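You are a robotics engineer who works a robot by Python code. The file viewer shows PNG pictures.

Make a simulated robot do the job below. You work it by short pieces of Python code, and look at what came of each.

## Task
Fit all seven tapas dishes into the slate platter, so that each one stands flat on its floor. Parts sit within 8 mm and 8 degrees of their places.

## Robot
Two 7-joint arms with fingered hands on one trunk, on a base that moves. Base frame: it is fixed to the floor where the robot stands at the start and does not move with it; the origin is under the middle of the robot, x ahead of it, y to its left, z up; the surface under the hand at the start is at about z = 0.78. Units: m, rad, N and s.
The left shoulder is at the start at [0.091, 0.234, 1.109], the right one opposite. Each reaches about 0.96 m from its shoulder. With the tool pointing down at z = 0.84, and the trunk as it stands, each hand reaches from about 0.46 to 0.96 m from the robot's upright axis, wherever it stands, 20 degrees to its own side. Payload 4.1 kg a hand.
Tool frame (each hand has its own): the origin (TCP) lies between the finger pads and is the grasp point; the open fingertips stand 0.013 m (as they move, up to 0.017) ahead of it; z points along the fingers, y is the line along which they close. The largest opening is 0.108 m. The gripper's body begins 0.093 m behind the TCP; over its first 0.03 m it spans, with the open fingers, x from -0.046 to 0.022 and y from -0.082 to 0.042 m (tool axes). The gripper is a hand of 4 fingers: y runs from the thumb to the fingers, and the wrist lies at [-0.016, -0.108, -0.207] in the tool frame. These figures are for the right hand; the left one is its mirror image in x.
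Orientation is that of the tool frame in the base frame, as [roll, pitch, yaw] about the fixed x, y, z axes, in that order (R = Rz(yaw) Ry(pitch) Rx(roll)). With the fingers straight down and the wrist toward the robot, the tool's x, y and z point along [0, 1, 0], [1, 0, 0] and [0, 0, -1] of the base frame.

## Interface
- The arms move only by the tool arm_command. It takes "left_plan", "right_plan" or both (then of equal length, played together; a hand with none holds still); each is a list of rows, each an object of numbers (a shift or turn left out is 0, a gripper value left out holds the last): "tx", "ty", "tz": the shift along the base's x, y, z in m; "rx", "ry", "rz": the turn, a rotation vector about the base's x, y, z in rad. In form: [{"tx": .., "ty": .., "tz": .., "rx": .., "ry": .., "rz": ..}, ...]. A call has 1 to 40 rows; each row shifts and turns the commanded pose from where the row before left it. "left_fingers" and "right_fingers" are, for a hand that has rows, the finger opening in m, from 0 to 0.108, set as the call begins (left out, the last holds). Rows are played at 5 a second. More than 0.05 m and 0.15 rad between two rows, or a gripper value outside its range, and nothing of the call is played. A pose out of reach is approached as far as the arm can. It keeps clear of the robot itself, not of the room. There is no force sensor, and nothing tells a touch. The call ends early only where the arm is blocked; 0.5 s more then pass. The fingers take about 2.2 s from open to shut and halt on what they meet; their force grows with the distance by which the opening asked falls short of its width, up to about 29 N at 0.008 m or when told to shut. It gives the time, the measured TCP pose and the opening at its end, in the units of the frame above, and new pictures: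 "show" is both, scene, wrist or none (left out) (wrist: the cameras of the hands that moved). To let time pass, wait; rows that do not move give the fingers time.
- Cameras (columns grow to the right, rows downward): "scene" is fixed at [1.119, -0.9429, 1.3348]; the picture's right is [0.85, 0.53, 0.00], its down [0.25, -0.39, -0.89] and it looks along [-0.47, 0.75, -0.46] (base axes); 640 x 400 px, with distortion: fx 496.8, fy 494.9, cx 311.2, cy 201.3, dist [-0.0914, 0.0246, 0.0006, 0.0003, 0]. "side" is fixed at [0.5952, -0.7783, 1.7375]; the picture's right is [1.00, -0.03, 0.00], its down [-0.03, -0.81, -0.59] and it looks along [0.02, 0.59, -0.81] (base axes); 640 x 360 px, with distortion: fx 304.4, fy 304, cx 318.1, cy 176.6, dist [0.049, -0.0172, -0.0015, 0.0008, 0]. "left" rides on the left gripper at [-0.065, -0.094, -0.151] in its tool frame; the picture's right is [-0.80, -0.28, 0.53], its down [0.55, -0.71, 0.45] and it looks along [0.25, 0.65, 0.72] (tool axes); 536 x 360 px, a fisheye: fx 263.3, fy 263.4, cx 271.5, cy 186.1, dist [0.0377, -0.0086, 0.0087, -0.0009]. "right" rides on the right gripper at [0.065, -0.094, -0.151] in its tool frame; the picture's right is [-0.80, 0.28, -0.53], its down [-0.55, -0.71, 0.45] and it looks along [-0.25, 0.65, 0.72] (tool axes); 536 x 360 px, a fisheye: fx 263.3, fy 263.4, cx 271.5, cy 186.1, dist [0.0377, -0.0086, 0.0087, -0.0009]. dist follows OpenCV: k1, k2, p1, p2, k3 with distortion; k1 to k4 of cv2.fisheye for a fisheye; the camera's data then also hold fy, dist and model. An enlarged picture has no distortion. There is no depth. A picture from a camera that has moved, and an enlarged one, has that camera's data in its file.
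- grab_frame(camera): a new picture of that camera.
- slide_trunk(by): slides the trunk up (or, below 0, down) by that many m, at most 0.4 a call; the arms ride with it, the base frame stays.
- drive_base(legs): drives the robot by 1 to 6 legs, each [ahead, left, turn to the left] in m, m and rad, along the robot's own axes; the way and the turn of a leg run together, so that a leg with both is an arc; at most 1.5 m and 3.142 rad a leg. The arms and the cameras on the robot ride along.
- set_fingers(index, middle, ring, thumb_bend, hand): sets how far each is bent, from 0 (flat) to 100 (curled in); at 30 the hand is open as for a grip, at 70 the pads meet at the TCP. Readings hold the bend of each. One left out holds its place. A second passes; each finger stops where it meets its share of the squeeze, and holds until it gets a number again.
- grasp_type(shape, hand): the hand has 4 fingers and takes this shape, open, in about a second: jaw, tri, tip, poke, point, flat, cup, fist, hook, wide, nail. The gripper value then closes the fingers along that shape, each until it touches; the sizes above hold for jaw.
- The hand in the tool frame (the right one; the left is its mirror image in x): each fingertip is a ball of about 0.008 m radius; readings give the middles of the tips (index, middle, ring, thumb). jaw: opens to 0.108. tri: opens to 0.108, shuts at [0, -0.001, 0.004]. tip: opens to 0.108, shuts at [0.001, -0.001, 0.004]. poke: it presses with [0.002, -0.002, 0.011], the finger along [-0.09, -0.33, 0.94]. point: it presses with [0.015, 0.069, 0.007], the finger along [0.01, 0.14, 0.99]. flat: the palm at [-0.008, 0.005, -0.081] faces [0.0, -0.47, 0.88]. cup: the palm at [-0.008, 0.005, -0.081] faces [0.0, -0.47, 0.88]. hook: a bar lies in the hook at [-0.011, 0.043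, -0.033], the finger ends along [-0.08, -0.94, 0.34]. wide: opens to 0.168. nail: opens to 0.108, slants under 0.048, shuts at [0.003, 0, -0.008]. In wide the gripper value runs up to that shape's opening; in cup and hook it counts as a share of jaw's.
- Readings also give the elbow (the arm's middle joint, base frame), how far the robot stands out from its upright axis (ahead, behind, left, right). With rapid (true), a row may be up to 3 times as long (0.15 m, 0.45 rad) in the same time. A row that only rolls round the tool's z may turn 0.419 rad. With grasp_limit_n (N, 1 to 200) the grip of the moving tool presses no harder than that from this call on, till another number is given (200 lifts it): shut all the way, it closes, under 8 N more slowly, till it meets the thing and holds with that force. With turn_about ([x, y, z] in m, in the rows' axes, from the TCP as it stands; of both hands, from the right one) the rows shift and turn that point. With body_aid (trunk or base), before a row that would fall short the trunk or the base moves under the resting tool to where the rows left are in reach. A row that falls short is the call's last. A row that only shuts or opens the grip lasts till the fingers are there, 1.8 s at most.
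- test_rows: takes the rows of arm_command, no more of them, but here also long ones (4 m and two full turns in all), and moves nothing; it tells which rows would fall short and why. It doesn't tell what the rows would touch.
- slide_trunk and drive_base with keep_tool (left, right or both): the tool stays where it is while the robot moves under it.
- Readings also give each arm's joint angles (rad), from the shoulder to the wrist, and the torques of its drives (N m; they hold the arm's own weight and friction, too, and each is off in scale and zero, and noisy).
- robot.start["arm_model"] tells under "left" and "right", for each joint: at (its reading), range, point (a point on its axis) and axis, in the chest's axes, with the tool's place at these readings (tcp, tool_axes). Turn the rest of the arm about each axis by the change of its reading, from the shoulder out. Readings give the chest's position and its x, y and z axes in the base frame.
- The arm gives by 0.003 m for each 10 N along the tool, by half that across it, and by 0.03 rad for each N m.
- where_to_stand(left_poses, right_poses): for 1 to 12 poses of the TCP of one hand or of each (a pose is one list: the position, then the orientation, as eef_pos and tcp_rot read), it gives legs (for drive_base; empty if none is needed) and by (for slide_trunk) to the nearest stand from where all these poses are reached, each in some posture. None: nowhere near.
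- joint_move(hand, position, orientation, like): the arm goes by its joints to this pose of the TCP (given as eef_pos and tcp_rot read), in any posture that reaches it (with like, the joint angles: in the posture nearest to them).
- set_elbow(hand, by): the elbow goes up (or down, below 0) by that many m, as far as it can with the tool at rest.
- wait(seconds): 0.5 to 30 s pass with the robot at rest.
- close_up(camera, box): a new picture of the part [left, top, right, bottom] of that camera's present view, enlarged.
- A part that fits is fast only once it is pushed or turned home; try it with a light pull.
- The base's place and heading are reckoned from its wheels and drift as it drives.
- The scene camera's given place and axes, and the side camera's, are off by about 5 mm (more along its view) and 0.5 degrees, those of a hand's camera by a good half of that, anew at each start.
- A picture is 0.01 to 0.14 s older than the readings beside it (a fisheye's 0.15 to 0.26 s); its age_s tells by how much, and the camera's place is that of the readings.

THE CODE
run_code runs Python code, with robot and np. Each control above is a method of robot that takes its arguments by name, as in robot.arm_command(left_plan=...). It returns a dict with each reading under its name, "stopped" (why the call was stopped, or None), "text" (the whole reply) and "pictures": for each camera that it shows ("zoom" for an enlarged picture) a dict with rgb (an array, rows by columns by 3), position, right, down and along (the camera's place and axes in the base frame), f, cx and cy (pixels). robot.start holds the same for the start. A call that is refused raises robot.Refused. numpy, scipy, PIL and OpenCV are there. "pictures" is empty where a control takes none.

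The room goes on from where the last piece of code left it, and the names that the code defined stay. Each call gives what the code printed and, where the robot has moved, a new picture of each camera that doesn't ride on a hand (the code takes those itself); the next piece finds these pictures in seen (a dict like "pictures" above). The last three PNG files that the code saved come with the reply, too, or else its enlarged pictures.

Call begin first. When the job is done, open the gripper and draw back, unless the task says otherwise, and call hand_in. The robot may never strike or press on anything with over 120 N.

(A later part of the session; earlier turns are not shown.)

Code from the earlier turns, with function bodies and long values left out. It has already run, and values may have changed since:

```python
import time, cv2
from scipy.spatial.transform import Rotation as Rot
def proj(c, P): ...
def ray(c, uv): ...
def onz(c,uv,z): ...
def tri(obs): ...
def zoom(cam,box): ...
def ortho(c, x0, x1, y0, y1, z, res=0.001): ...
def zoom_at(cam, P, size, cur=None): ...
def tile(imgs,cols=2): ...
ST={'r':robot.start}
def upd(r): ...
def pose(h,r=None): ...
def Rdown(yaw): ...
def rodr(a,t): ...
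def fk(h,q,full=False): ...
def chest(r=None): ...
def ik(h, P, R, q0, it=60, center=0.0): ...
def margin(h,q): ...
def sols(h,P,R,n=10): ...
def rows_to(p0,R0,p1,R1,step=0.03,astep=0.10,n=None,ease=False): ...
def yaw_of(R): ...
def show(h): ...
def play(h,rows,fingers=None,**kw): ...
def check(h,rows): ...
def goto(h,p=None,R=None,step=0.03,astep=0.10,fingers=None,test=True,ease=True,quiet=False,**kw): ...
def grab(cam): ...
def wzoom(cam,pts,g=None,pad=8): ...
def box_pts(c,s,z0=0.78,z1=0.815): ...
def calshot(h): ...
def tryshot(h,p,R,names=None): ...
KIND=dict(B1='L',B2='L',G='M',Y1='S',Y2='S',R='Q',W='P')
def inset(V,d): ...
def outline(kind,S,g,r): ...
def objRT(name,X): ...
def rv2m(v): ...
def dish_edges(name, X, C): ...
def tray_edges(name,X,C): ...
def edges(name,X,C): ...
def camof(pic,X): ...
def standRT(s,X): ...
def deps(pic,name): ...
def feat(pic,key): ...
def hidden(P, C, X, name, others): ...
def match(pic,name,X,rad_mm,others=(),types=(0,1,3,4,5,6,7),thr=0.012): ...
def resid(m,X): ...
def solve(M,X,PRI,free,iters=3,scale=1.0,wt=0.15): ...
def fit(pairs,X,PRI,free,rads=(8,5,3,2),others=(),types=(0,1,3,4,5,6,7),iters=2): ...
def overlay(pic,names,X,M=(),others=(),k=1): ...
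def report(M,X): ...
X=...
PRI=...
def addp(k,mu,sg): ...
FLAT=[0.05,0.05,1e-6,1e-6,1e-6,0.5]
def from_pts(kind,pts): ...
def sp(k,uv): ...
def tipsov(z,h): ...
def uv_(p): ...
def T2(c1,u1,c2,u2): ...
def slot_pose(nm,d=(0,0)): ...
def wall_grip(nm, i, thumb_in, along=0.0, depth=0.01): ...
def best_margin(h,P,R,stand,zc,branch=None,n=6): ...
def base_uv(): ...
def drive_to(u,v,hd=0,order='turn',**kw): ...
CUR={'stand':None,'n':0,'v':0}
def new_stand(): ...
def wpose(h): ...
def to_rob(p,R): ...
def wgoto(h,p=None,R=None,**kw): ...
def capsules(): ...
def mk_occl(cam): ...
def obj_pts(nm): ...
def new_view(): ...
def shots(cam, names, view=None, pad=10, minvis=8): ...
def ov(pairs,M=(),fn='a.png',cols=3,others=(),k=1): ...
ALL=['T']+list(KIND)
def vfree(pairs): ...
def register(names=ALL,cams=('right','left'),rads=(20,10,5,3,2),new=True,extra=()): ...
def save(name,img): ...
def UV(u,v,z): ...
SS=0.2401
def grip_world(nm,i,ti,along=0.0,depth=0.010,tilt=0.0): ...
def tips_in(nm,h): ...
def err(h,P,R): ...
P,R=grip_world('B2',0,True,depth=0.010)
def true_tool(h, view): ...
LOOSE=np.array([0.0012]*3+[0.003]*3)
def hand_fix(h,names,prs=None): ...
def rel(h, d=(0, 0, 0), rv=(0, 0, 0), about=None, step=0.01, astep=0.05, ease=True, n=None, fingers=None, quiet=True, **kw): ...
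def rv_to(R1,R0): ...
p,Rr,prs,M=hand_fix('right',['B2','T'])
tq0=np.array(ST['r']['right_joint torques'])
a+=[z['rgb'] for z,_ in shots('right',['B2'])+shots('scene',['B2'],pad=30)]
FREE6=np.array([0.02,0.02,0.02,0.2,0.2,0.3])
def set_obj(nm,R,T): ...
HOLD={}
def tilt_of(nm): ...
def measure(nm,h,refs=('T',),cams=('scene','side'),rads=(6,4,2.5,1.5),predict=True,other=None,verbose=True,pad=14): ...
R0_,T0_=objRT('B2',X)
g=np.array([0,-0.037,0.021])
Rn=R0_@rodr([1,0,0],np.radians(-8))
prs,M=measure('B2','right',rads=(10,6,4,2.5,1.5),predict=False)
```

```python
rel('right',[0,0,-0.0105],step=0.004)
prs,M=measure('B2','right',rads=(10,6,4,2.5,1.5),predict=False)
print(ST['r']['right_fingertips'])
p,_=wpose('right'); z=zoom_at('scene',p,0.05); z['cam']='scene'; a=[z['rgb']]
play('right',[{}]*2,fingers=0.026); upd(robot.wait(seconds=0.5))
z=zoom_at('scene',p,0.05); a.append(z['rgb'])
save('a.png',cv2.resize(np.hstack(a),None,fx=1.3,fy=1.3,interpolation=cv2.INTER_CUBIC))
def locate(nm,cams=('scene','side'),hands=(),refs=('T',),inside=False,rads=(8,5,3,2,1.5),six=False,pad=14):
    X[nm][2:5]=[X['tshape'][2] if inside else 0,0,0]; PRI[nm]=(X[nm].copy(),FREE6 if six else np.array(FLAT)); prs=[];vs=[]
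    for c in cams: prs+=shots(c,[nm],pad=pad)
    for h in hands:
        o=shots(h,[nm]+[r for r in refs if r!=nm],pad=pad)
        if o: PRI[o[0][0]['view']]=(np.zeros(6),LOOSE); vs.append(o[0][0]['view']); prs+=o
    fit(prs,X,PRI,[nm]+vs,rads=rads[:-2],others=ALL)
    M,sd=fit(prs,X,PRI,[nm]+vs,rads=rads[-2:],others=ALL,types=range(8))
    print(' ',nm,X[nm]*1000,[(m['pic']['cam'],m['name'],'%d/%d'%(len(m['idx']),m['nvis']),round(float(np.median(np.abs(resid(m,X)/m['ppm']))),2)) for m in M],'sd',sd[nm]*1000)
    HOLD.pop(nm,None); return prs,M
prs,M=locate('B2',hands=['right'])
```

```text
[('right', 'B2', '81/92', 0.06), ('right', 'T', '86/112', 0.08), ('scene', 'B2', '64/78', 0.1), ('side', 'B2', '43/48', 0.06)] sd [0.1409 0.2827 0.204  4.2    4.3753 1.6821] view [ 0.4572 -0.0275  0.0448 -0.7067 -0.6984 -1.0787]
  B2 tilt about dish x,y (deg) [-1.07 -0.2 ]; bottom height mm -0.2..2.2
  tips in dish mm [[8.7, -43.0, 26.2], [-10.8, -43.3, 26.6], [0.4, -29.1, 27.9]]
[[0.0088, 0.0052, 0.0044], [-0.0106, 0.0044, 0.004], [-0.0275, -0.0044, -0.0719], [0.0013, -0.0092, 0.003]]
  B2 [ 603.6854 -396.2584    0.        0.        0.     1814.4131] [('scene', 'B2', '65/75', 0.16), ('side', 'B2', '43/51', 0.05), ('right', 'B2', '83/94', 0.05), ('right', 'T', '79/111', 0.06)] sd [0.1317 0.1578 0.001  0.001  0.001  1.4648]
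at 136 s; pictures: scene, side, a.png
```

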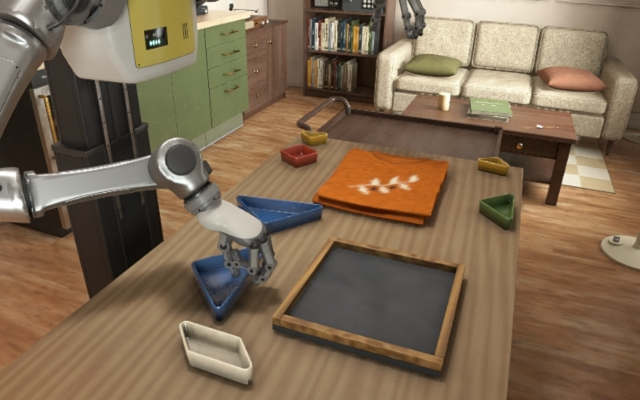

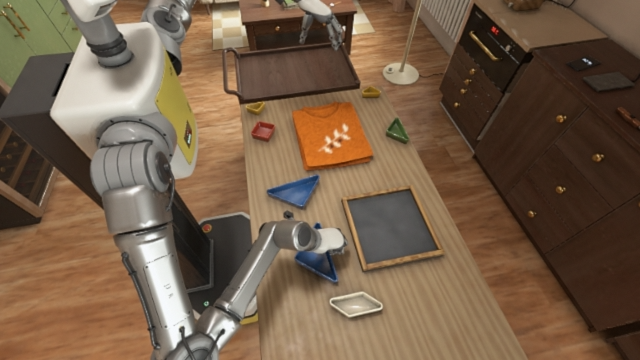

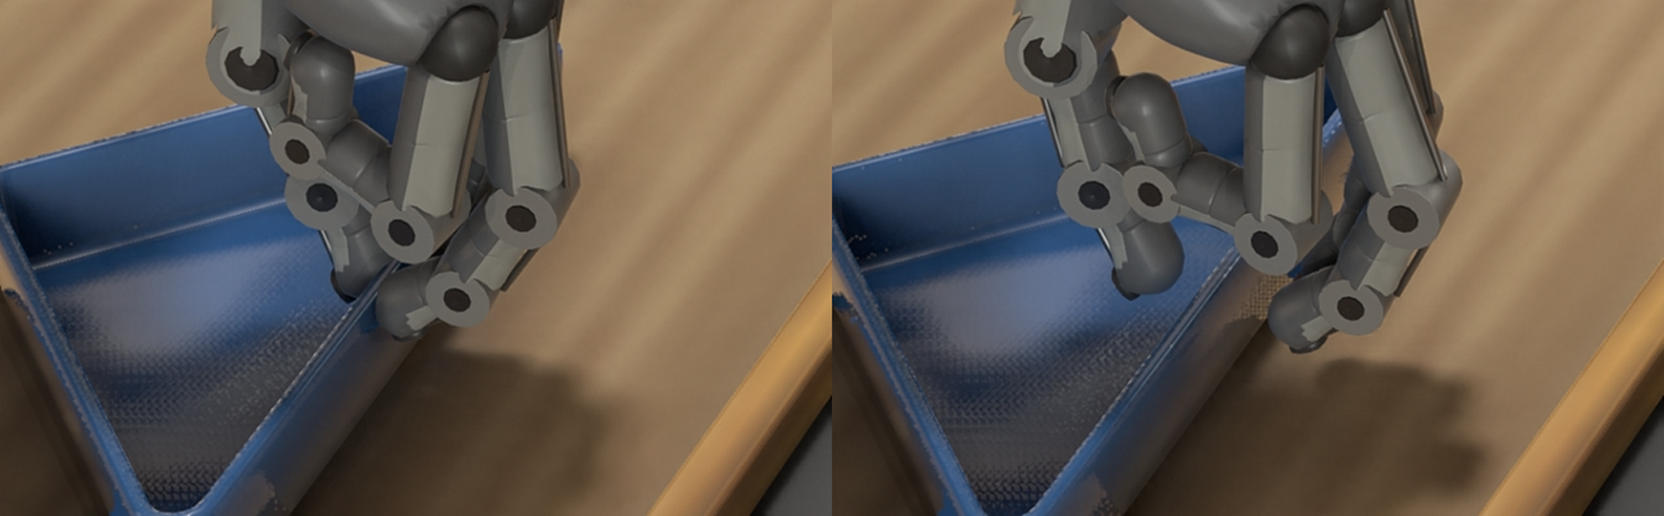

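```python
def tips_true(nm,h,prs):
    pt,Rt=true_tool(h,prs[0][0]['view']); Ro,To=objRT(nm,X)
    return np.round((np.array(ST['r'][h+'_fingertips'])@Rt.T+pt-To)@Ro*1000,1)
P,R=grip_world('B2',0,True,depth=0.014)
p,Rr=true_tool('right',prs[2][0]['view'])
rel('right',P-p,rv_to(R,Rr),step=0.005)
p,Rr,prs,M=hand_fix('right',['B2','T']); print((p-P)*1000,np.degrees(rv_to(Rr,R))); print(tips_true('B2','right',prs)[[0,1,3]].tolist())
play('right',[{}]*2,fingers=0.008); upd(robot.wait(seconds=0.5)); print('8mm',ST['r']['right_opening'],ST['r']['right_fingertips'])
prs,M=measure('B2','right',predict=False)
play('right',[{}]*2,fingers=0.0); upd(robot.wait(seconds=1.5)); print('shut',ST['r']['right_opening'],ST['r']['right_fingertips'],ST['r']['right_joint torques'],ST['r']['right_eef_pos'])
prs,M=measure('B2','right',predict=False)
for k in range(3):
    rel('right',[0,0,0.004],step=0.002); print('lift',k,ST['r']['right_fingertips'],ST['r']['right_joint torques'],ST['r']['right_eef_pos'])
    prs,M=measure('B2','right',predict=False)
ov(prs,M,cols=2)
```

```text
hand fix mm [-1.8721  0.4464  0.8544] deg [ 0.1555 -0.0649  0.0091] [('B2', 80, 0.05), ('T', 89, 0.08)]
[-1.4521  1.102  -0.3069] [-0.0913  0.1259  0.3261]
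[[11.3, -56.8, 16.1], [-8.5, -54.6, 15.9], [0.4, -14.0, 16.9]]
8mm 0.0098 [[0.0092, 0.0121, 0.0036], [-0.0092, 0.012, 0.0039], [-0.0273, -0.0069, -0.0597], [-0.0003, -0.0125, 0.004]]
  [('right', 'B2', '85/94', 0.06), ('right', 'T', '94/114', 0.1), ('scene', 'B2', '61/73', 0.1), ('side', 'B2', '39/50', 0.07)] sd [0.1459 0.2829 0.1973 4.0197 4.0111 1.7279] view [-1.0781  0.0004 -0.4367  1.1143  0.9789 -0.2088]
  B2 tilt about dish x,y (deg) [-0.21  0.05]; bottom height mm -0.2..0.3
  tips in dish mm [[9.7, -47.9, 15.9], [-8.7, -47.8, 15.6], [0.1, -23.3, 15.6]]
shut 0.0001 [[0.0097, 0.0054, 0.0041], [-0.0102, 0.0042, 0.0043], [-0.0266, -0.0055, -0.0706], [0.0006, -0.0089, 0.0019]] [7.12, 10.46, 6.99, 6.45, -1.63, 0.34, -0.01] [0.6396, -0.3941, 0.8007]
  [('right', 'B2', '35/99', 0.35), ('right', 'T', '91/114', 0.12), ('scene', 'B2', '73/90', 0.19), ('side', 'B2', '40/48', 0.05)] sd [0.1967 0.3347 0.2529 6.1675 6.5014 2.4601] view [-0.7131 -1.2628 -0.5942  1.4105 -2.4637  2.6165]
  B2 tilt about dish x,y (deg) [-2.92 -2.26]; bottom height mm -1.8..7.6
  tips in dish mm [[8.3, -41.0, 12.0], [-11.6, -41.9, 12.6], [-2.0, -27.9, 15.3]]
lift 0 [[0.0096, 0.0067, 0.0042], [-0.0102, 0.0042, 0.0043], [-0.0266, -0.0055, -0.0706], [0.0006, -0.0089, 0.0019]] [6.94, 10.33, 7.43, 6.54, -1.73, 0.5, -0.02] [0.6375, -0.3928, 0.8037]
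  [('right', 'B2', '89/94', 0.06), ('right', 'T', '92/113', 0.1), ('scene', 'B2', '77/92', 0.14), ('side', 'B2', '43/49', 0.06)] sd [0.1358 0.255  0.1943 3.5137 4.1731 1.6818] view [-1.1559 -0.9943 -0.5108 -0.1222 -0.1384  1.654 ]
  B2 tilt about dish x,y (deg) [-2.78 -0.71]; bottom height mm -0.1..6.3
  tips in dish mm [[10.9, -40.7, 13.6], [-9.1, -40.2, 13.9], [0.4, -26.2, 16.8]]
lift 1 [[0.0096, 0.0067, 0.0042], [-0.0102, 0.0042, 0.0043], [-0.0266, -0.0055, -0.0706], [0.0007, -0.0094, 0.0033]] [7.63, 10.25, 7.21, 6.45, -1.55, 0.44, -0.05] [0.6394, -0.3938, 0.8071]
  [('right', 'B2', '91/96', 0.07), ('right', 'T', '95/115', 0.09), ('scene', 'B2', '63/90', 0.11), ('side', 'B2', '42/49', 0.07)] sd [0.1348 0.2524 0.2019 3.727  4.0679 1.6925] view [-0.1548 -0.1087 -0.7452 -1.0859 -0.788   0.0174]
  B2 tilt about dish x,y (deg) [-5.04  0.01]; bottom height mm 0.1..9.6
  tips in dish mm [[9.6, -42.9, 12.2], [-10.4, -42.4, 12.3], [-0.9, -27.9, 14.5]]
lift 2 [[0.0077, 0.0062, 0.0038], [-0.0093, 0.0042, 0.0037], [-0.0266, -0.0055, -0.0706], [0.0007, -0.0094, 0.0033]] [7.86, 11.05, 7.18, 6.07, -1.54, 0.48, 0.06] [0.6393, -0.3948, 0.8123]
  [('right', 'B2', '59/98', 0.34), ('right', 'T', '85/117', 0.07), ('scene', 'B2', '72/90', 0.15), ('side', 'B2', '20/60', 0.57)] sd [0.1899 0.3615 0.2422 5.0653 4.6306 2.5239] view [-1.2396 -0.2678  1.891  -0.7232 -1.0959 -3.4852]
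  B2 tilt about dish x,y (deg) [-6.9  2.3]; bottom height mm -0.6..16.3
  tips in dish mm [[4.2, -43.8, 17.6], [-12.9, -43.3, 17.2], [-4.2, -29.0, 19.6]]
at 147 s; pictures: scene, side, a.png
```

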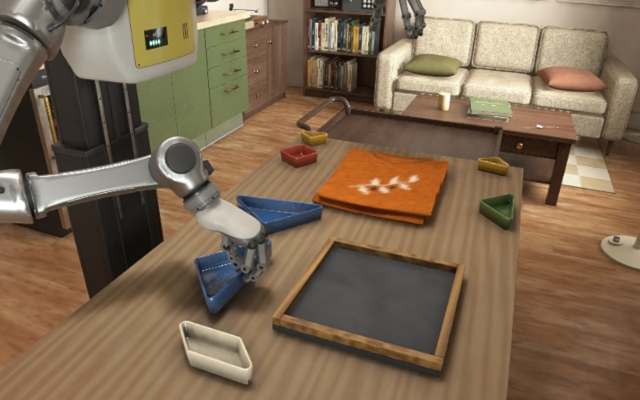

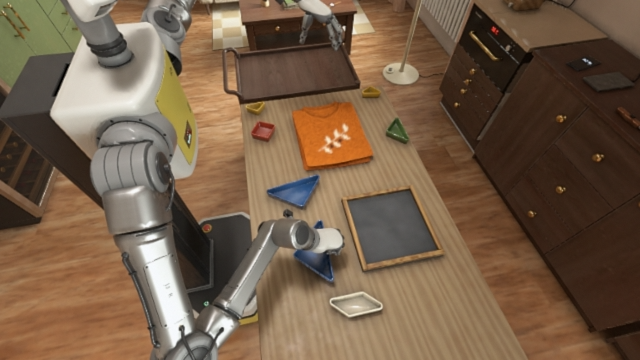

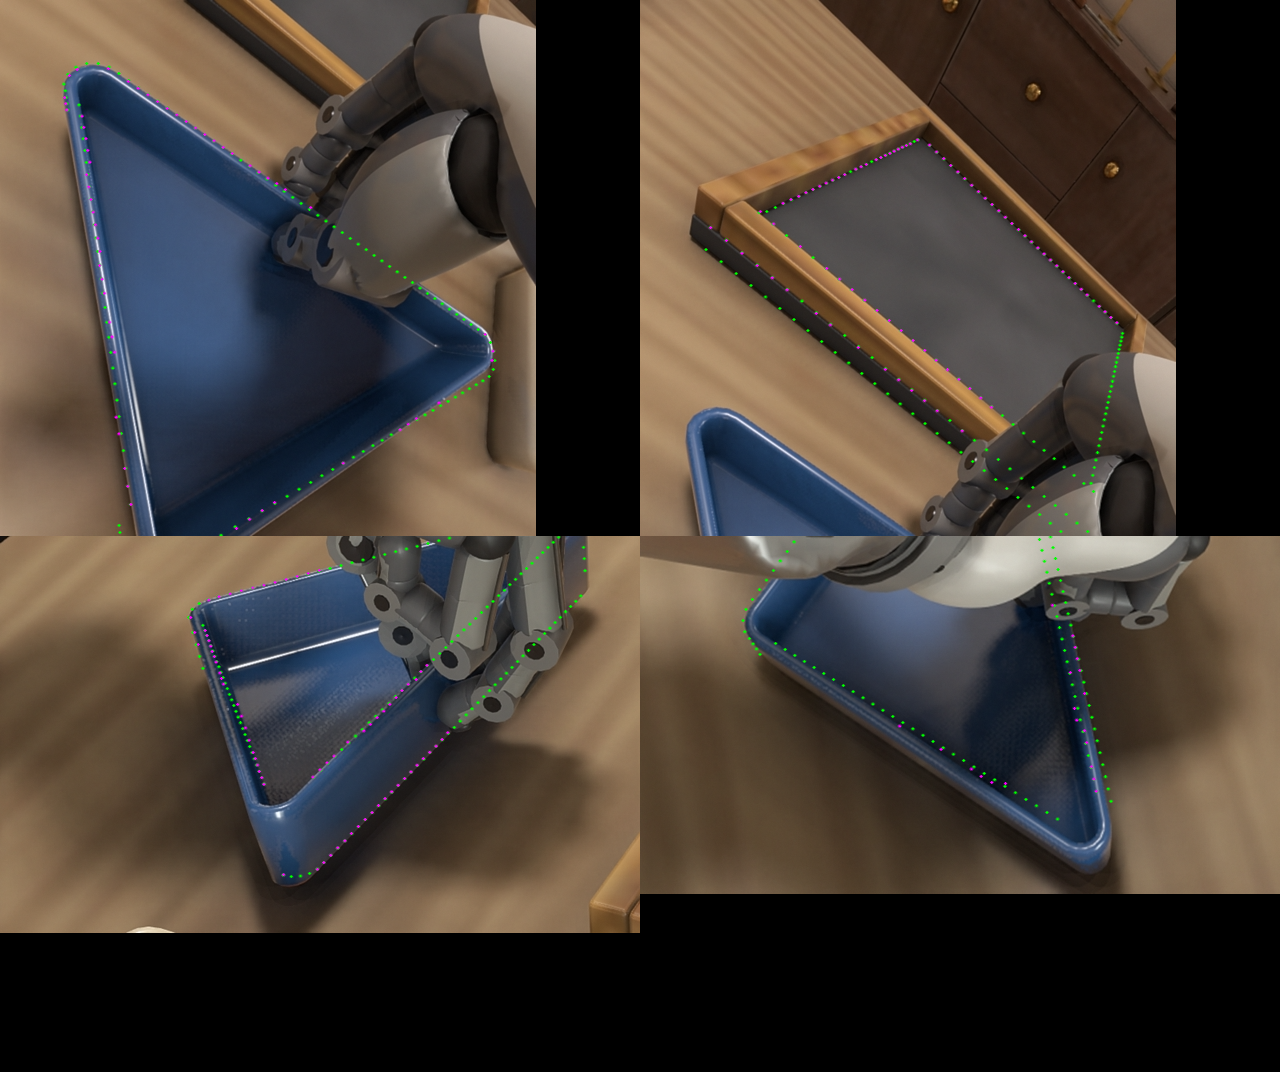

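```python
def fing(h):
    r=ST['r']; t=np.array(r[h+'_fingertips']); print('  open',r[h+'_opening'],'d_idx %.1f d_mid %.1f'%((t[0,1]-t[3,1])*1000,(t[1,1]-t[3,1])*1000),t[[0,1,3]].tolist(),r[h+'_bend'])
rel('right',[0,0,-0.010],step=0.003)
play('right',[{}]*2,fingers=0.024); upd(robot.wait(seconds=0.5))
X['B2'][2:5]=0
prs,M=locate('B2',hands=['right'],rads=(12,8,5,3,2,1.5))
P,R=grip_world('B2',0,True,depth=0.012)
p,Rr=true_tool('right',prs[2][0]['view'])
rel('right',P-p,rv_to(R,Rr),step=0.005)
p,Rr,prs,M=hand_fix('right',['B2','T']); print((p-P)*1000,np.degrees(rv_to(Rr,R))); print(tips_true('B2','right',prs)[[0,1,3]].tolist())
r=play('right',[{}]*2,fingers=0.0,grasp_limit_n=10); fing('right'); print(r['text'][:300])
for k in range(2):
    upd(robot.wait(seconds=1.0)); fing('right'); prs,M=measure('B2','right',predict=False)
ov(prs,M,cols=2)
```

```text
B2 [ 601.6708 -393.1572    0.        0.        0.     1777.7655] [('scene', 'B2', '71/86', 0.18), ('side', 'B2', '39/49', 0.05), ('right', 'B2', '83/93', 0.06), ('right', 'T', '83/114', 0.07)] sd [0.1369 0.1662 0.001  0.001  0.001  1.4946]
  hand fix mm [ 0.9841 -0.7035  0.2901] deg [ 0.0055 -0.065  -0.0594] [('B2', 86, 0.05), ('T', 92, 0.09)]
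[-0.18   -0.4631  0.4322] [-0.359   0.17   -0.1643]
[[8.4, -55.8, 17.8], [-10.1, -56.1, 18.6], [-1.7, -15.9, 19.2]]
  open 0.0028 d_idx 17.4 d_mid 18.3 [[0.009, 0.0071, 0.0042], [-0.0094, 0.008, 0.0037], [0.0009, -0.0103, 0.0029]] [70.0, 70.0, 99.0, 69.0]
clock: 153.9
left_eef_pos: [0.6296, 0.1991, 1.161]
left_tcp_rot: [-3.139, 0.002, 1.318]
left_opening: 0.1078
left_shape: jaw
left_bend: [30.0, 30.0, 30.0, 30.0]
left_fingertips: [[-0.0092, 0.0607, 0.0039], [0.0102, 0.0614, 0.0037], [0.0274, 0.0615, 0.0003], [0.0067, -0.0614, 0.0022]]
left_joint angl
  open 0.0031 d_idx 17.4 d_mid 18.3 [[0.009, 0.0071, 0.0042], [-0.0094, 0.008, 0.0037], [0.0009, -0.0103, 0.0029]] [70.0, 70.0, 100.0, 69.0]
  [('right', 'B2', '83/92', 0.05), ('right', 'T', '84/116', 0.08), ('scene', 'B2', '76/88', 0.11), ('side', 'B2', '44/52', 0.08)] sd [0.1427 0.2813 0.199  3.9772 4.2054 1.6975] view [ 0.8544 -0.6164 -0.3931 -0.0307 -0.9842 -1.086 ]
  B2 tilt about dish x,y (deg) [-0.23 -0.  ]; bottom height mm -0.2..0.2
  tips in dish mm [[9.3, -43.8, 16.5], [-9.1, -44.7, 17.1], [1.2, -26.4, 18.0]]
  open 0.0023 d_idx 18.4 d_mid 18.3 [[0.0088, 0.0081, 0.0044], [-0.0094, 0.008, 0.0037], [0.0009, -0.0103, 0.0029]] [70.0, 70.0, 100.0, 69.0]
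  [('right', 'B2', '79/93', 0.04), ('right', 'T', '84/116', 0.07), ('scene', 'B2', '73/88', 0.13), ('side', 'B2', '44/52', 0.08)] sd [0.1425 0.2855 0.2026 4.0833 4.2567 1.7933] view [ 0.907  -0.7072 -0.3717  0.1028 -1.1048 -1.0361]
  B2 tilt about dish x,y (deg) [-0.18  0.02]; bottom height mm -0.2..0.2
  tips in dish mm [[9.1, -44.8, 16.4], [-9.1, -44.6, 17.2], [1.2, -26.3, 18.1]]
at 156 s; pictures: scene, side, a.png
```

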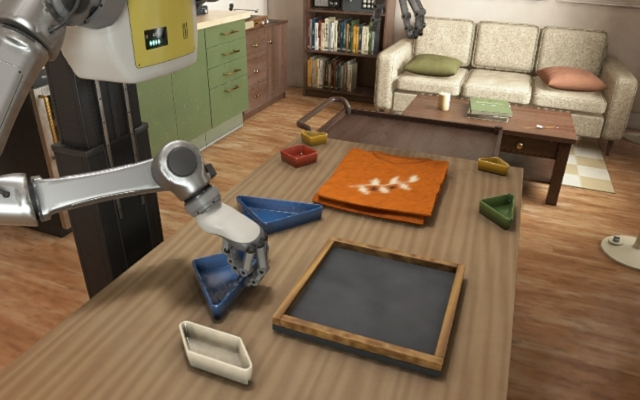

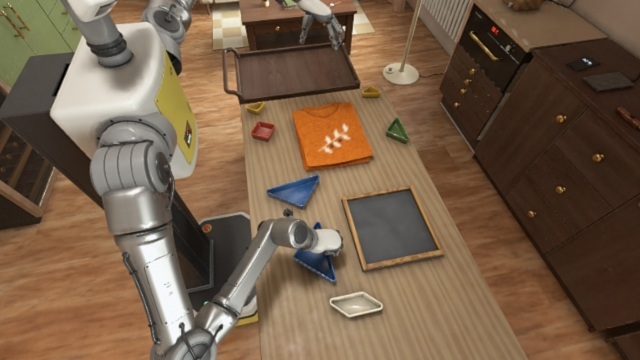

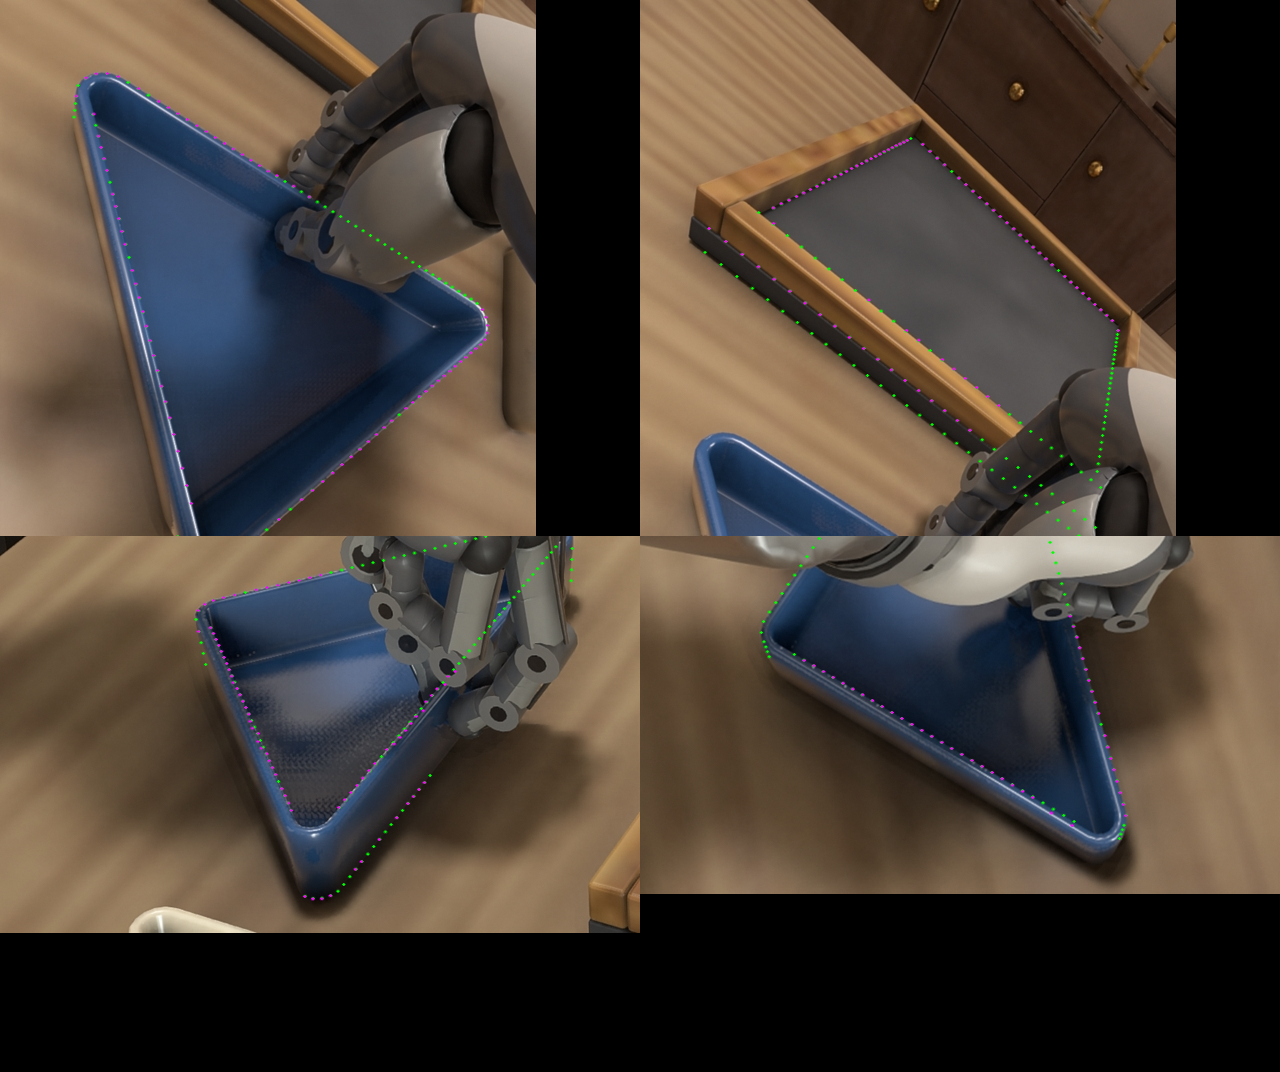

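```python
def measure_pivot(nm,h,**kw):
    # start guess: the dish follows the hand, or hinges about the grip with its far end on the ground; keep the better fit
    return measure(nm,h,rads=(10,6,4,2.5,1.5),**kw)
for k in range(3):
    rel('right',[0,0,0.005],step=0.0025); fing('right'); print('lift',k,ST['r']['right_joint torques'],ST['r']['right_eef_pos'],ST['r']['clock'])
    prs,M=measure_pivot('B2','right',predict=False)
ov(prs,M,cols=2)
```

```text
open 0.0024 d_idx 16.1 d_mid 16.0 [[0.0088, 0.0081, 0.0044], [-0.0094, 0.008, 0.0037], [0.0007, -0.008, 0.0031]] [70.0, 70.0, 100.0, 69.0]
lift 0 [6.89, 9.85, 7.03, 6.15, -1.59, 0.43, 0.04] [0.6362, -0.3934, 0.8074] 157.2
  [('right', 'B2', '85/96', 0.05), ('right', 'T', '85/120', 0.07), ('scene', 'B2', '57/93', 0.12), ('side', 'B2', '41/52', 0.06)] sd [0.1391 0.279  0.215  4.1232 4.3196 1.7794] view [-0.7884 -0.6188  0.8619  0.0014 -1.0456  0.1723]
  B2 tilt about dish x,y (deg) [-2.55  0.12]; bottom height mm -0.4..4.6
  tips in dish mm [[8.4, -43.7, 19.3], [-9.8, -43.8, 20.1], [0.2, -27.8, 21.4]]
  open 0.0024 d_idx 16.9 d_mid 16.8 [[0.0088, 0.0081, 0.0044], [-0.0094, 0.008, 0.0037], [0.0007, -0.0088, 0.0032]] [70.0, 70.0, 100.0, 69.0]
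lift 1 [7.38, 9.47, 7.12, 6.78, -1.77, 0.52, -0.01] [0.6347, -0.3924, 0.8101] 158.5
  [('right', 'B2', '86/95', 0.11), ('right', 'T', '93/116', 0.12), ('scene', 'B2', '59/94', 0.12), ('side', 'B2', '43/52', 0.05)] sd [0.1393 0.283  0.2069 4.4493 4.215  1.7477] view [-1.6891 -0.859   0.8723  1.133  -2.4304 -1.0172]
  B2 tilt about dish x,y (deg) [-4.27  0.21]; bottom height mm -0.2..8.3
  tips in dish mm [[9.8, -42.3, 18.6], [-8.4, -42.5, 19.3], [1.5, -25.7, 21.1]]
  open 0.0023 d_idx 16.9 d_mid 16.5 [[0.0088, 0.0081, 0.0044], [-0.0089, 0.0077, 0.0039], [0.0007, -0.0088, 0.0032]] [70.0, 70.0, 100.0, 69.0]
lift 2 [7.47, 10.93, 7.2, 6.69, -1.71, 0.42, 0.01] [0.6358, -0.393, 0.8157] 159.8
  [('right', 'B2', '94/101', 0.06), ('right', 'T', '91/118', 0.11), ('scene', 'B2', '65/93', 0.09), ('side', 'B2', '46/48', 0.08)] sd [0.1405 0.2745 0.2113 4.5587 4.1928 1.7227] view [-1.3112 -0.1931  0.0259  0.7958 -0.3497  0.5675]
  B2 tilt about dish x,y (deg) [-7.03 -0.23]; bottom height mm -0.3..13.4
  tips in dish mm [[9.9, -43.0, 17.7], [-7.8, -43.0, 18.3], [1.5, -26.5, 21.0]]
at 160 s; pictures: scene, side, a.png
```

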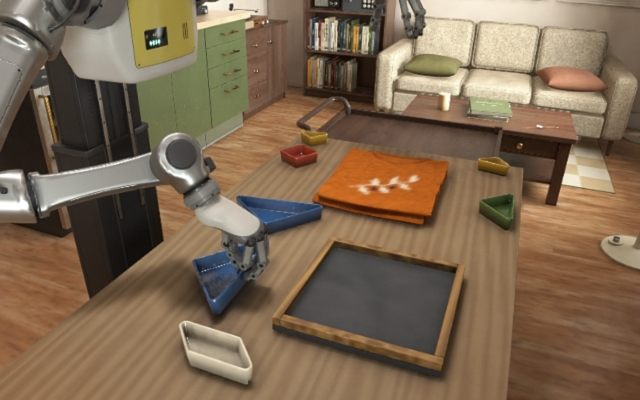

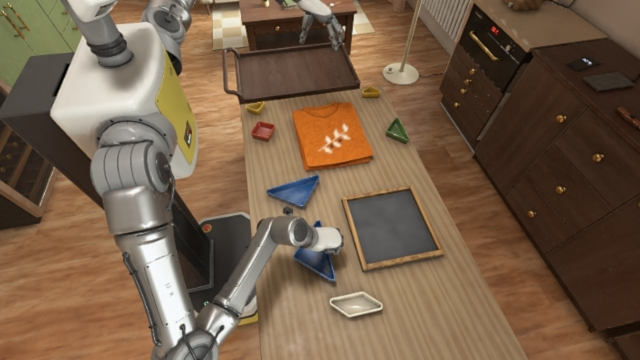

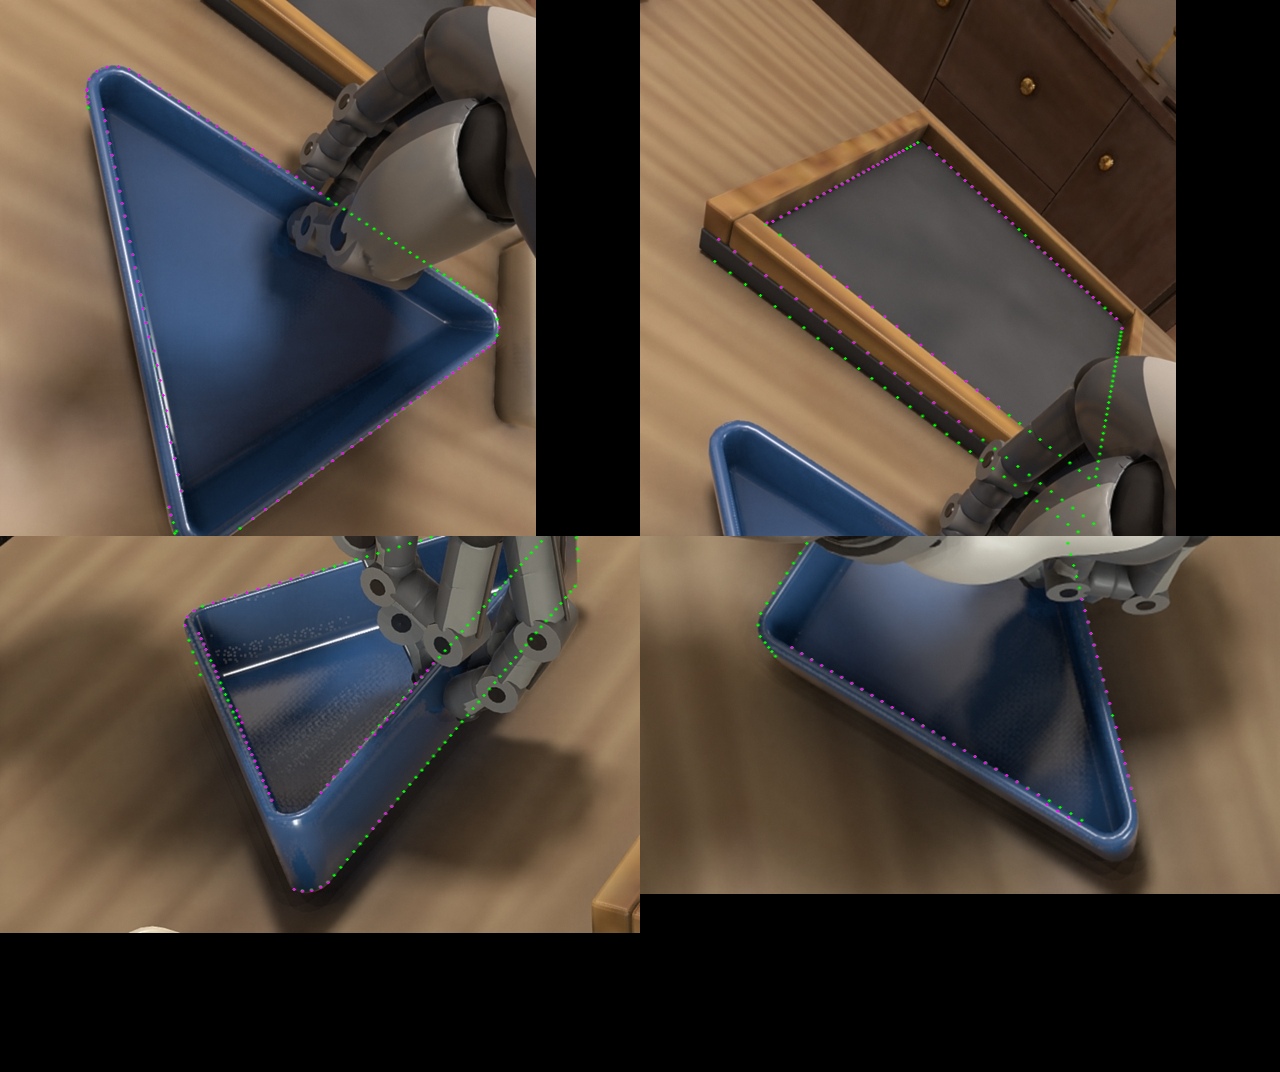

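```python
def hinge_guess(nm,h,dz):
    # the gripped wall rose by dz, the far end stayed down
    R,T=objRT(nm,X); p,Rt=wpose(h); V=outline(KIND[nm],SS,0.0032,(0.008,)*3)[0]; Pw=np.c_[V,np.zeros(len(V))]@R.T+T; low=Pw[Pw[:,2].argmin()]
    L=np.linalg.norm((p-low)[:2]); d=(low-p)*[1,1,0]/L; ax=np.cross([0,0,1],d); dR=rodr(ax,dz/L); g=p-[0,0,dz]
    set_obj(nm,dR@R,p+dR@(T-g))
for k in range(4):
    rel('right',[0,0,0.006],step=0.003); fing('right'); print('lift',k,ST['r']['right_joint torques'],ST['r']['right_eef_pos'],ST['r']['clock'])
    hinge_guess('B2','right',0.004)
    prs,M=measure_pivot('B2','right',predict=False)
    t=tips_true('B2','right',prs)
    if t[3,2]>26 or X['B2'][2]>0.03: break
ov(prs,M,cols=2)
```

```text
open 0.0023 d_idx 16.9 d_mid 15.8 [[0.0088, 0.0081, 0.0044], [-0.0095, 0.007, 0.0048], [0.0007, -0.0088, 0.0032]] [70.0, 70.0, 100.0, 69.0]
lift 0 [7.51, 10.68, 6.77, 6.47, -1.68, 0.42, -0.08] [0.6358, -0.3933, 0.8219] 161.1
  [('right', 'B2', '91/101', 0.06), ('right', 'T', '94/118', 0.1), ('scene', 'B2', '103/124', 0.07), ('side', 'B2', '38/50', 0.1)] sd [0.1769 0.2439 0.2296 4.0549 3.7311 1.7365] view [ 0.3363 -0.9248  0.4791  0.9049 -2.1697 -0.4217]
  B2 tilt about dish x,y (deg) [-10.52  -0.87]; bottom height mm -0.7..20.6
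  tips in dish mm [[8.6, -45.0, 17.7], [-9.7, -44.3, 17.8], [0.2, -28.9, 22.1]]
  open 0.0016 d_idx 16.5 d_mid 15.8 [[0.0099, 0.0077, 0.0043], [-0.0095, 0.007, 0.0048], [0.0007, -0.0088, 0.0032]] [70.0, 70.0, 100.0, 69.0]
lift 1 [6.55, 10.4, 7.09, 6.36, -1.74, 0.41, 0.02] [0.6366, -0.3938, 0.8285] 162.4
  [('right', 'B2', '108/135', 0.09), ('right', 'T', '93/118', 0.11), ('scene', 'B2', '93/124', 0.23), ('side', 'B2', '43/51', 0.09)] sd [0.1636 0.2469 0.2264 4.7402 4.0465 1.6016] view [-1.2221  0.229  -0.5742  1.5689 -2.8757 -0.0392]
  B2 tilt about dish x,y (deg) [-14.09  -0.69]; bottom height mm -0.5..27.1
  tips in dish mm [[11.7, -43.1, 16.7], [-7.7, -43.0, 16.6], [2.0, -27.7, 21.9]]
  open 0.0017 d_idx 16.5 d_mid 15.8 [[0.0099, 0.0077, 0.0043], [-0.0095, 0.007, 0.0048], [0.0007, -0.0088, 0.0032]] [70.0, 70.0, 100.0, 69.0]
lift 2 [7.6, 10.85, 7.29, 6.43, -1.69, 0.43, 0.01] [0.636, -0.392, 0.8358] 163.7
  [('right', 'B2', '91/106', 0.07), ('right', 'T', '88/117', 0.09), ('scene', 'B2', '99/127', 0.19), ('side', 'B2', '46/53', 0.14)] sd [0.1652 0.2482 0.2379 4.7912 3.7705 1.6281] view [-0.2143  0.4743  0.4479  1.8392 -1.7514  0.4431]
  B2 tilt about dish x,y (deg) [-17.61  -0.49]; bottom height mm -0.8..33.0
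  tips in dish mm [[12.2, -44.5, 18.4], [-7.2, -44.1, 18.2], [2.8, -29.3, 24.5]]
  open 0.0023 d_idx 16.5 d_mid 17.1 [[0.0097, 0.0064, 0.0044], [-0.0095, 0.007, 0.0048], [0.0006, -0.0101, 0.0029]] [70.0, 70.0, 100.0, 69.0]
lift 3 [6.93, 11.23, 7.32, 7.14, -1.78, 0.49, 0.0] [0.6356, -0.3931, 0.8407] 165.0
  [('right', 'B2', '85/100', 0.09), ('right', 'T', '90/119', 0.12), ('scene', 'B2', '73/96', 0.22), ('side', 'B2', '31/85', 0.45)] sd [0.2006 0.28   0.2689 5.0575 3.6579 1.9253] view [-1.6377  0.2815 -0.1111  1.5089 -0.8316  1.2269]
  B2 tilt about dish x,y (deg) [-21.6   -0.39]; bottom height mm -0.8..39.8
  tips in dish mm [[11.3, -41.7, 16.3], [-7.9, -42.4, 15.8], [2.0, -27.0, 23.9]]
at 165 s; pictures: scene, side, a.png
```

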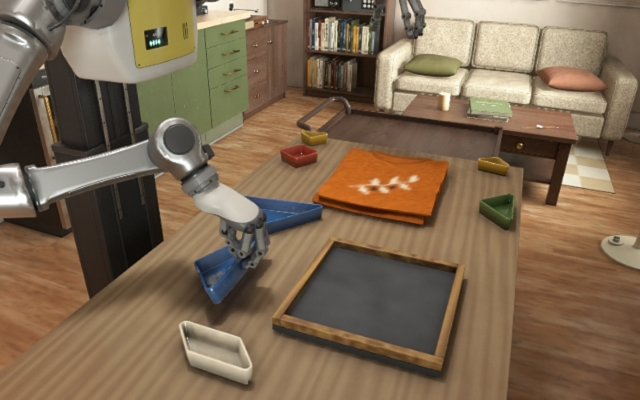

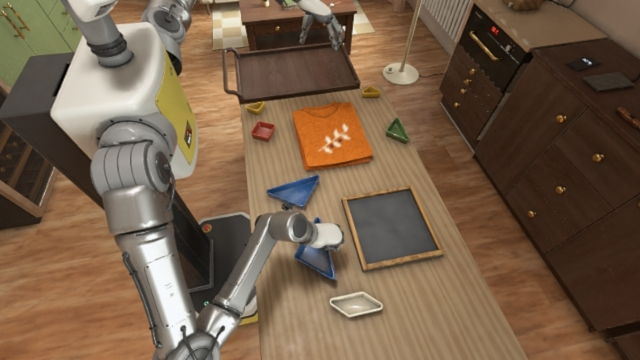

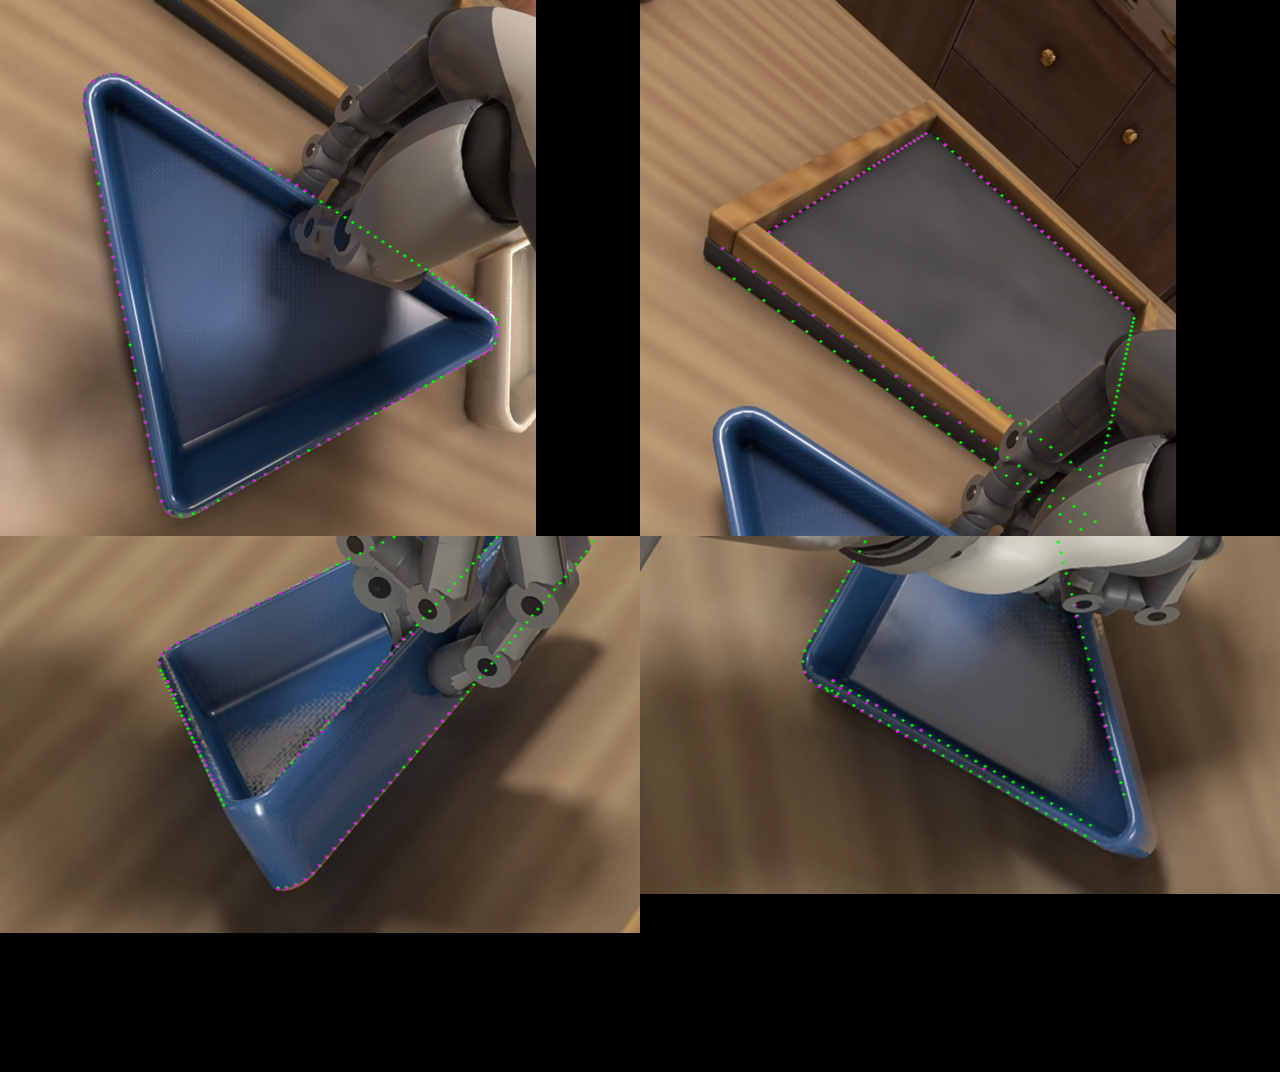

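```python
rel('right',[0,0,-0.030],step=0.005)
hinge_guess('B2','right',-0.029)
prs,M=measure_pivot('B2','right',predict=False)
Rb,Tb=objRT('B2',X); V=outline('L',SS,0.0032,(0.008,)*3)[0]; hi=((np.c_[V,np.zeros(len(V))]@Rb.T+Tb)[:,2]-X['zt'][0]).max()
rel('right',[0,0,-hi],step=0.003)
play('right',[{}]*2,fingers=0.024); upd(robot.wait(seconds=0.5))
rel('right',[0,0,0.07],step=0.015)
prs,M=locate('B2',hands=['right'],rads=(12,8,5,3,2,1.5))
upd(robot.grasp_type(shape='wide',hand='right'))
ims=[]
for op in [0.15,0.135,0.113,0.09]:
    play('right',[{}]*2,fingers=op,grasp_limit_n=200); upd(robot.wait(seconds=0.5)); r=ST['r']; print(op,r['right_opening'],r['right_fingertips'],r['right_bend'])
    if op in(0.135,0.113):
        z=zoom_at('scene',wpose('right')[0]+[0,0,0.03],0.22); z['cam']='scene'; ims.append(z['rgb'])
upd(robot.grasp_type(shape='jaw',hand='right'))
for op in [0.108,0.082,0.057]:
    play('right',[{}]*2,fingers=op); upd(robot.wait(seconds=0.5)); r=ST['r']; print('jaw',op,r['right_opening'],r['right_fingertips'],r['right_bend'])
    if op in(0.082,0.057):
        z=zoom_at('scene',wpose('right')[0]+[0,0,0.03],0.22); z['cam']='scene'; ims.append(z['rgb'])
save('a.png',tile(ims))
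```

```text
[('right', 'B2', '82/95', 0.05), ('right', 'T', '93/118', 0.13), ('scene', 'B2', '67/94', 0.1), ('side', 'B2', '47/53', 0.06)] sd [0.1354 0.2679 0.2049 4.2302 4.1149 1.7027] view [-1.0901 -1.1365 -0.1178  0.1579 -1.2888 -2.4279]
  B2 tilt about dish x,y (deg) [-4.1  -0.78]; bottom height mm -0.3..8.8
  tips in dish mm [[9.1, -41.4, 18.7], [-9.5, -40.6, 17.7], [1.3, -24.5, 20.5]]
  B2 [ 602.0536 -393.1924    0.        0.        0.     1755.5674] [('scene', 'B2', '122/138', 0.13), ('side', 'B2', '54/63', 0.09), ('right', 'B2', '99/106', 0.09), ('right', 'T', '80/120', 0.1)] sd [0.1025 0.1627 0.001  0.001  0.001  1.3369]
0.15 0.1497 [[0.0082, 0.0821, -0.0107], [-0.0099, 0.084, -0.0096], [-0.0273, 0.083, -0.0154], [-0.0104, -0.0828, -0.0113]] [19.0, 19.0, 17.0, 0.0]
0.135 0.1353 [[0.0077, 0.0749, -0.005], [-0.01, 0.0762, -0.003], [-0.0269, 0.0758, -0.0083], [-0.0087, -0.0751, -0.0051]] [24.0, 23.0, 22.0, 0.0]
0.113 0.1125 [[0.0077, 0.0636, 0.002], [-0.0092, 0.064, 0.0024], [-0.0265, 0.0648, -0.0011], [-0.0087, -0.0641, 0.0006]] [29.0, 29.0, 28.0, 34.0]
0.09 0.0901 [[0.0084, 0.0526, 0.0045], [-0.0101, 0.0519, 0.0045], [-0.0267, 0.054, -0.0004], [-0.0061, -0.0518, 0.0028]] [37.0, 37.0, 36.0, 37.0]
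jaw 0.108 0.108 [[0.0089, 0.059, 0.0044], [-0.0099, 0.0612, 0.004], [-0.0267, 0.0622, 0.0002], [-0.0078, -0.0605, 0.0014]] [31.0, 30.0, 30.0, 30.0]
jaw 0.082 0.0851 [[0.0091, 0.049, 0.0049], [-0.01, 0.0497, 0.0036], [-0.0275, 0.0484, 0.0007], [-0.0058, -0.0489, 0.003]] [39.0, 40.0, 39.0, 38.0]
jaw 0.057 0.0565 [[0.0075, 0.0354, 0.0041], [-0.0095, 0.0359, 0.0035], [-0.028, 0.0364, 0.0], [-0.0041, -0.037, 0.0028]] [49.0, 49.0, 49.0, 48.0]
at 188 s; pictures: scene, side, a.png
```

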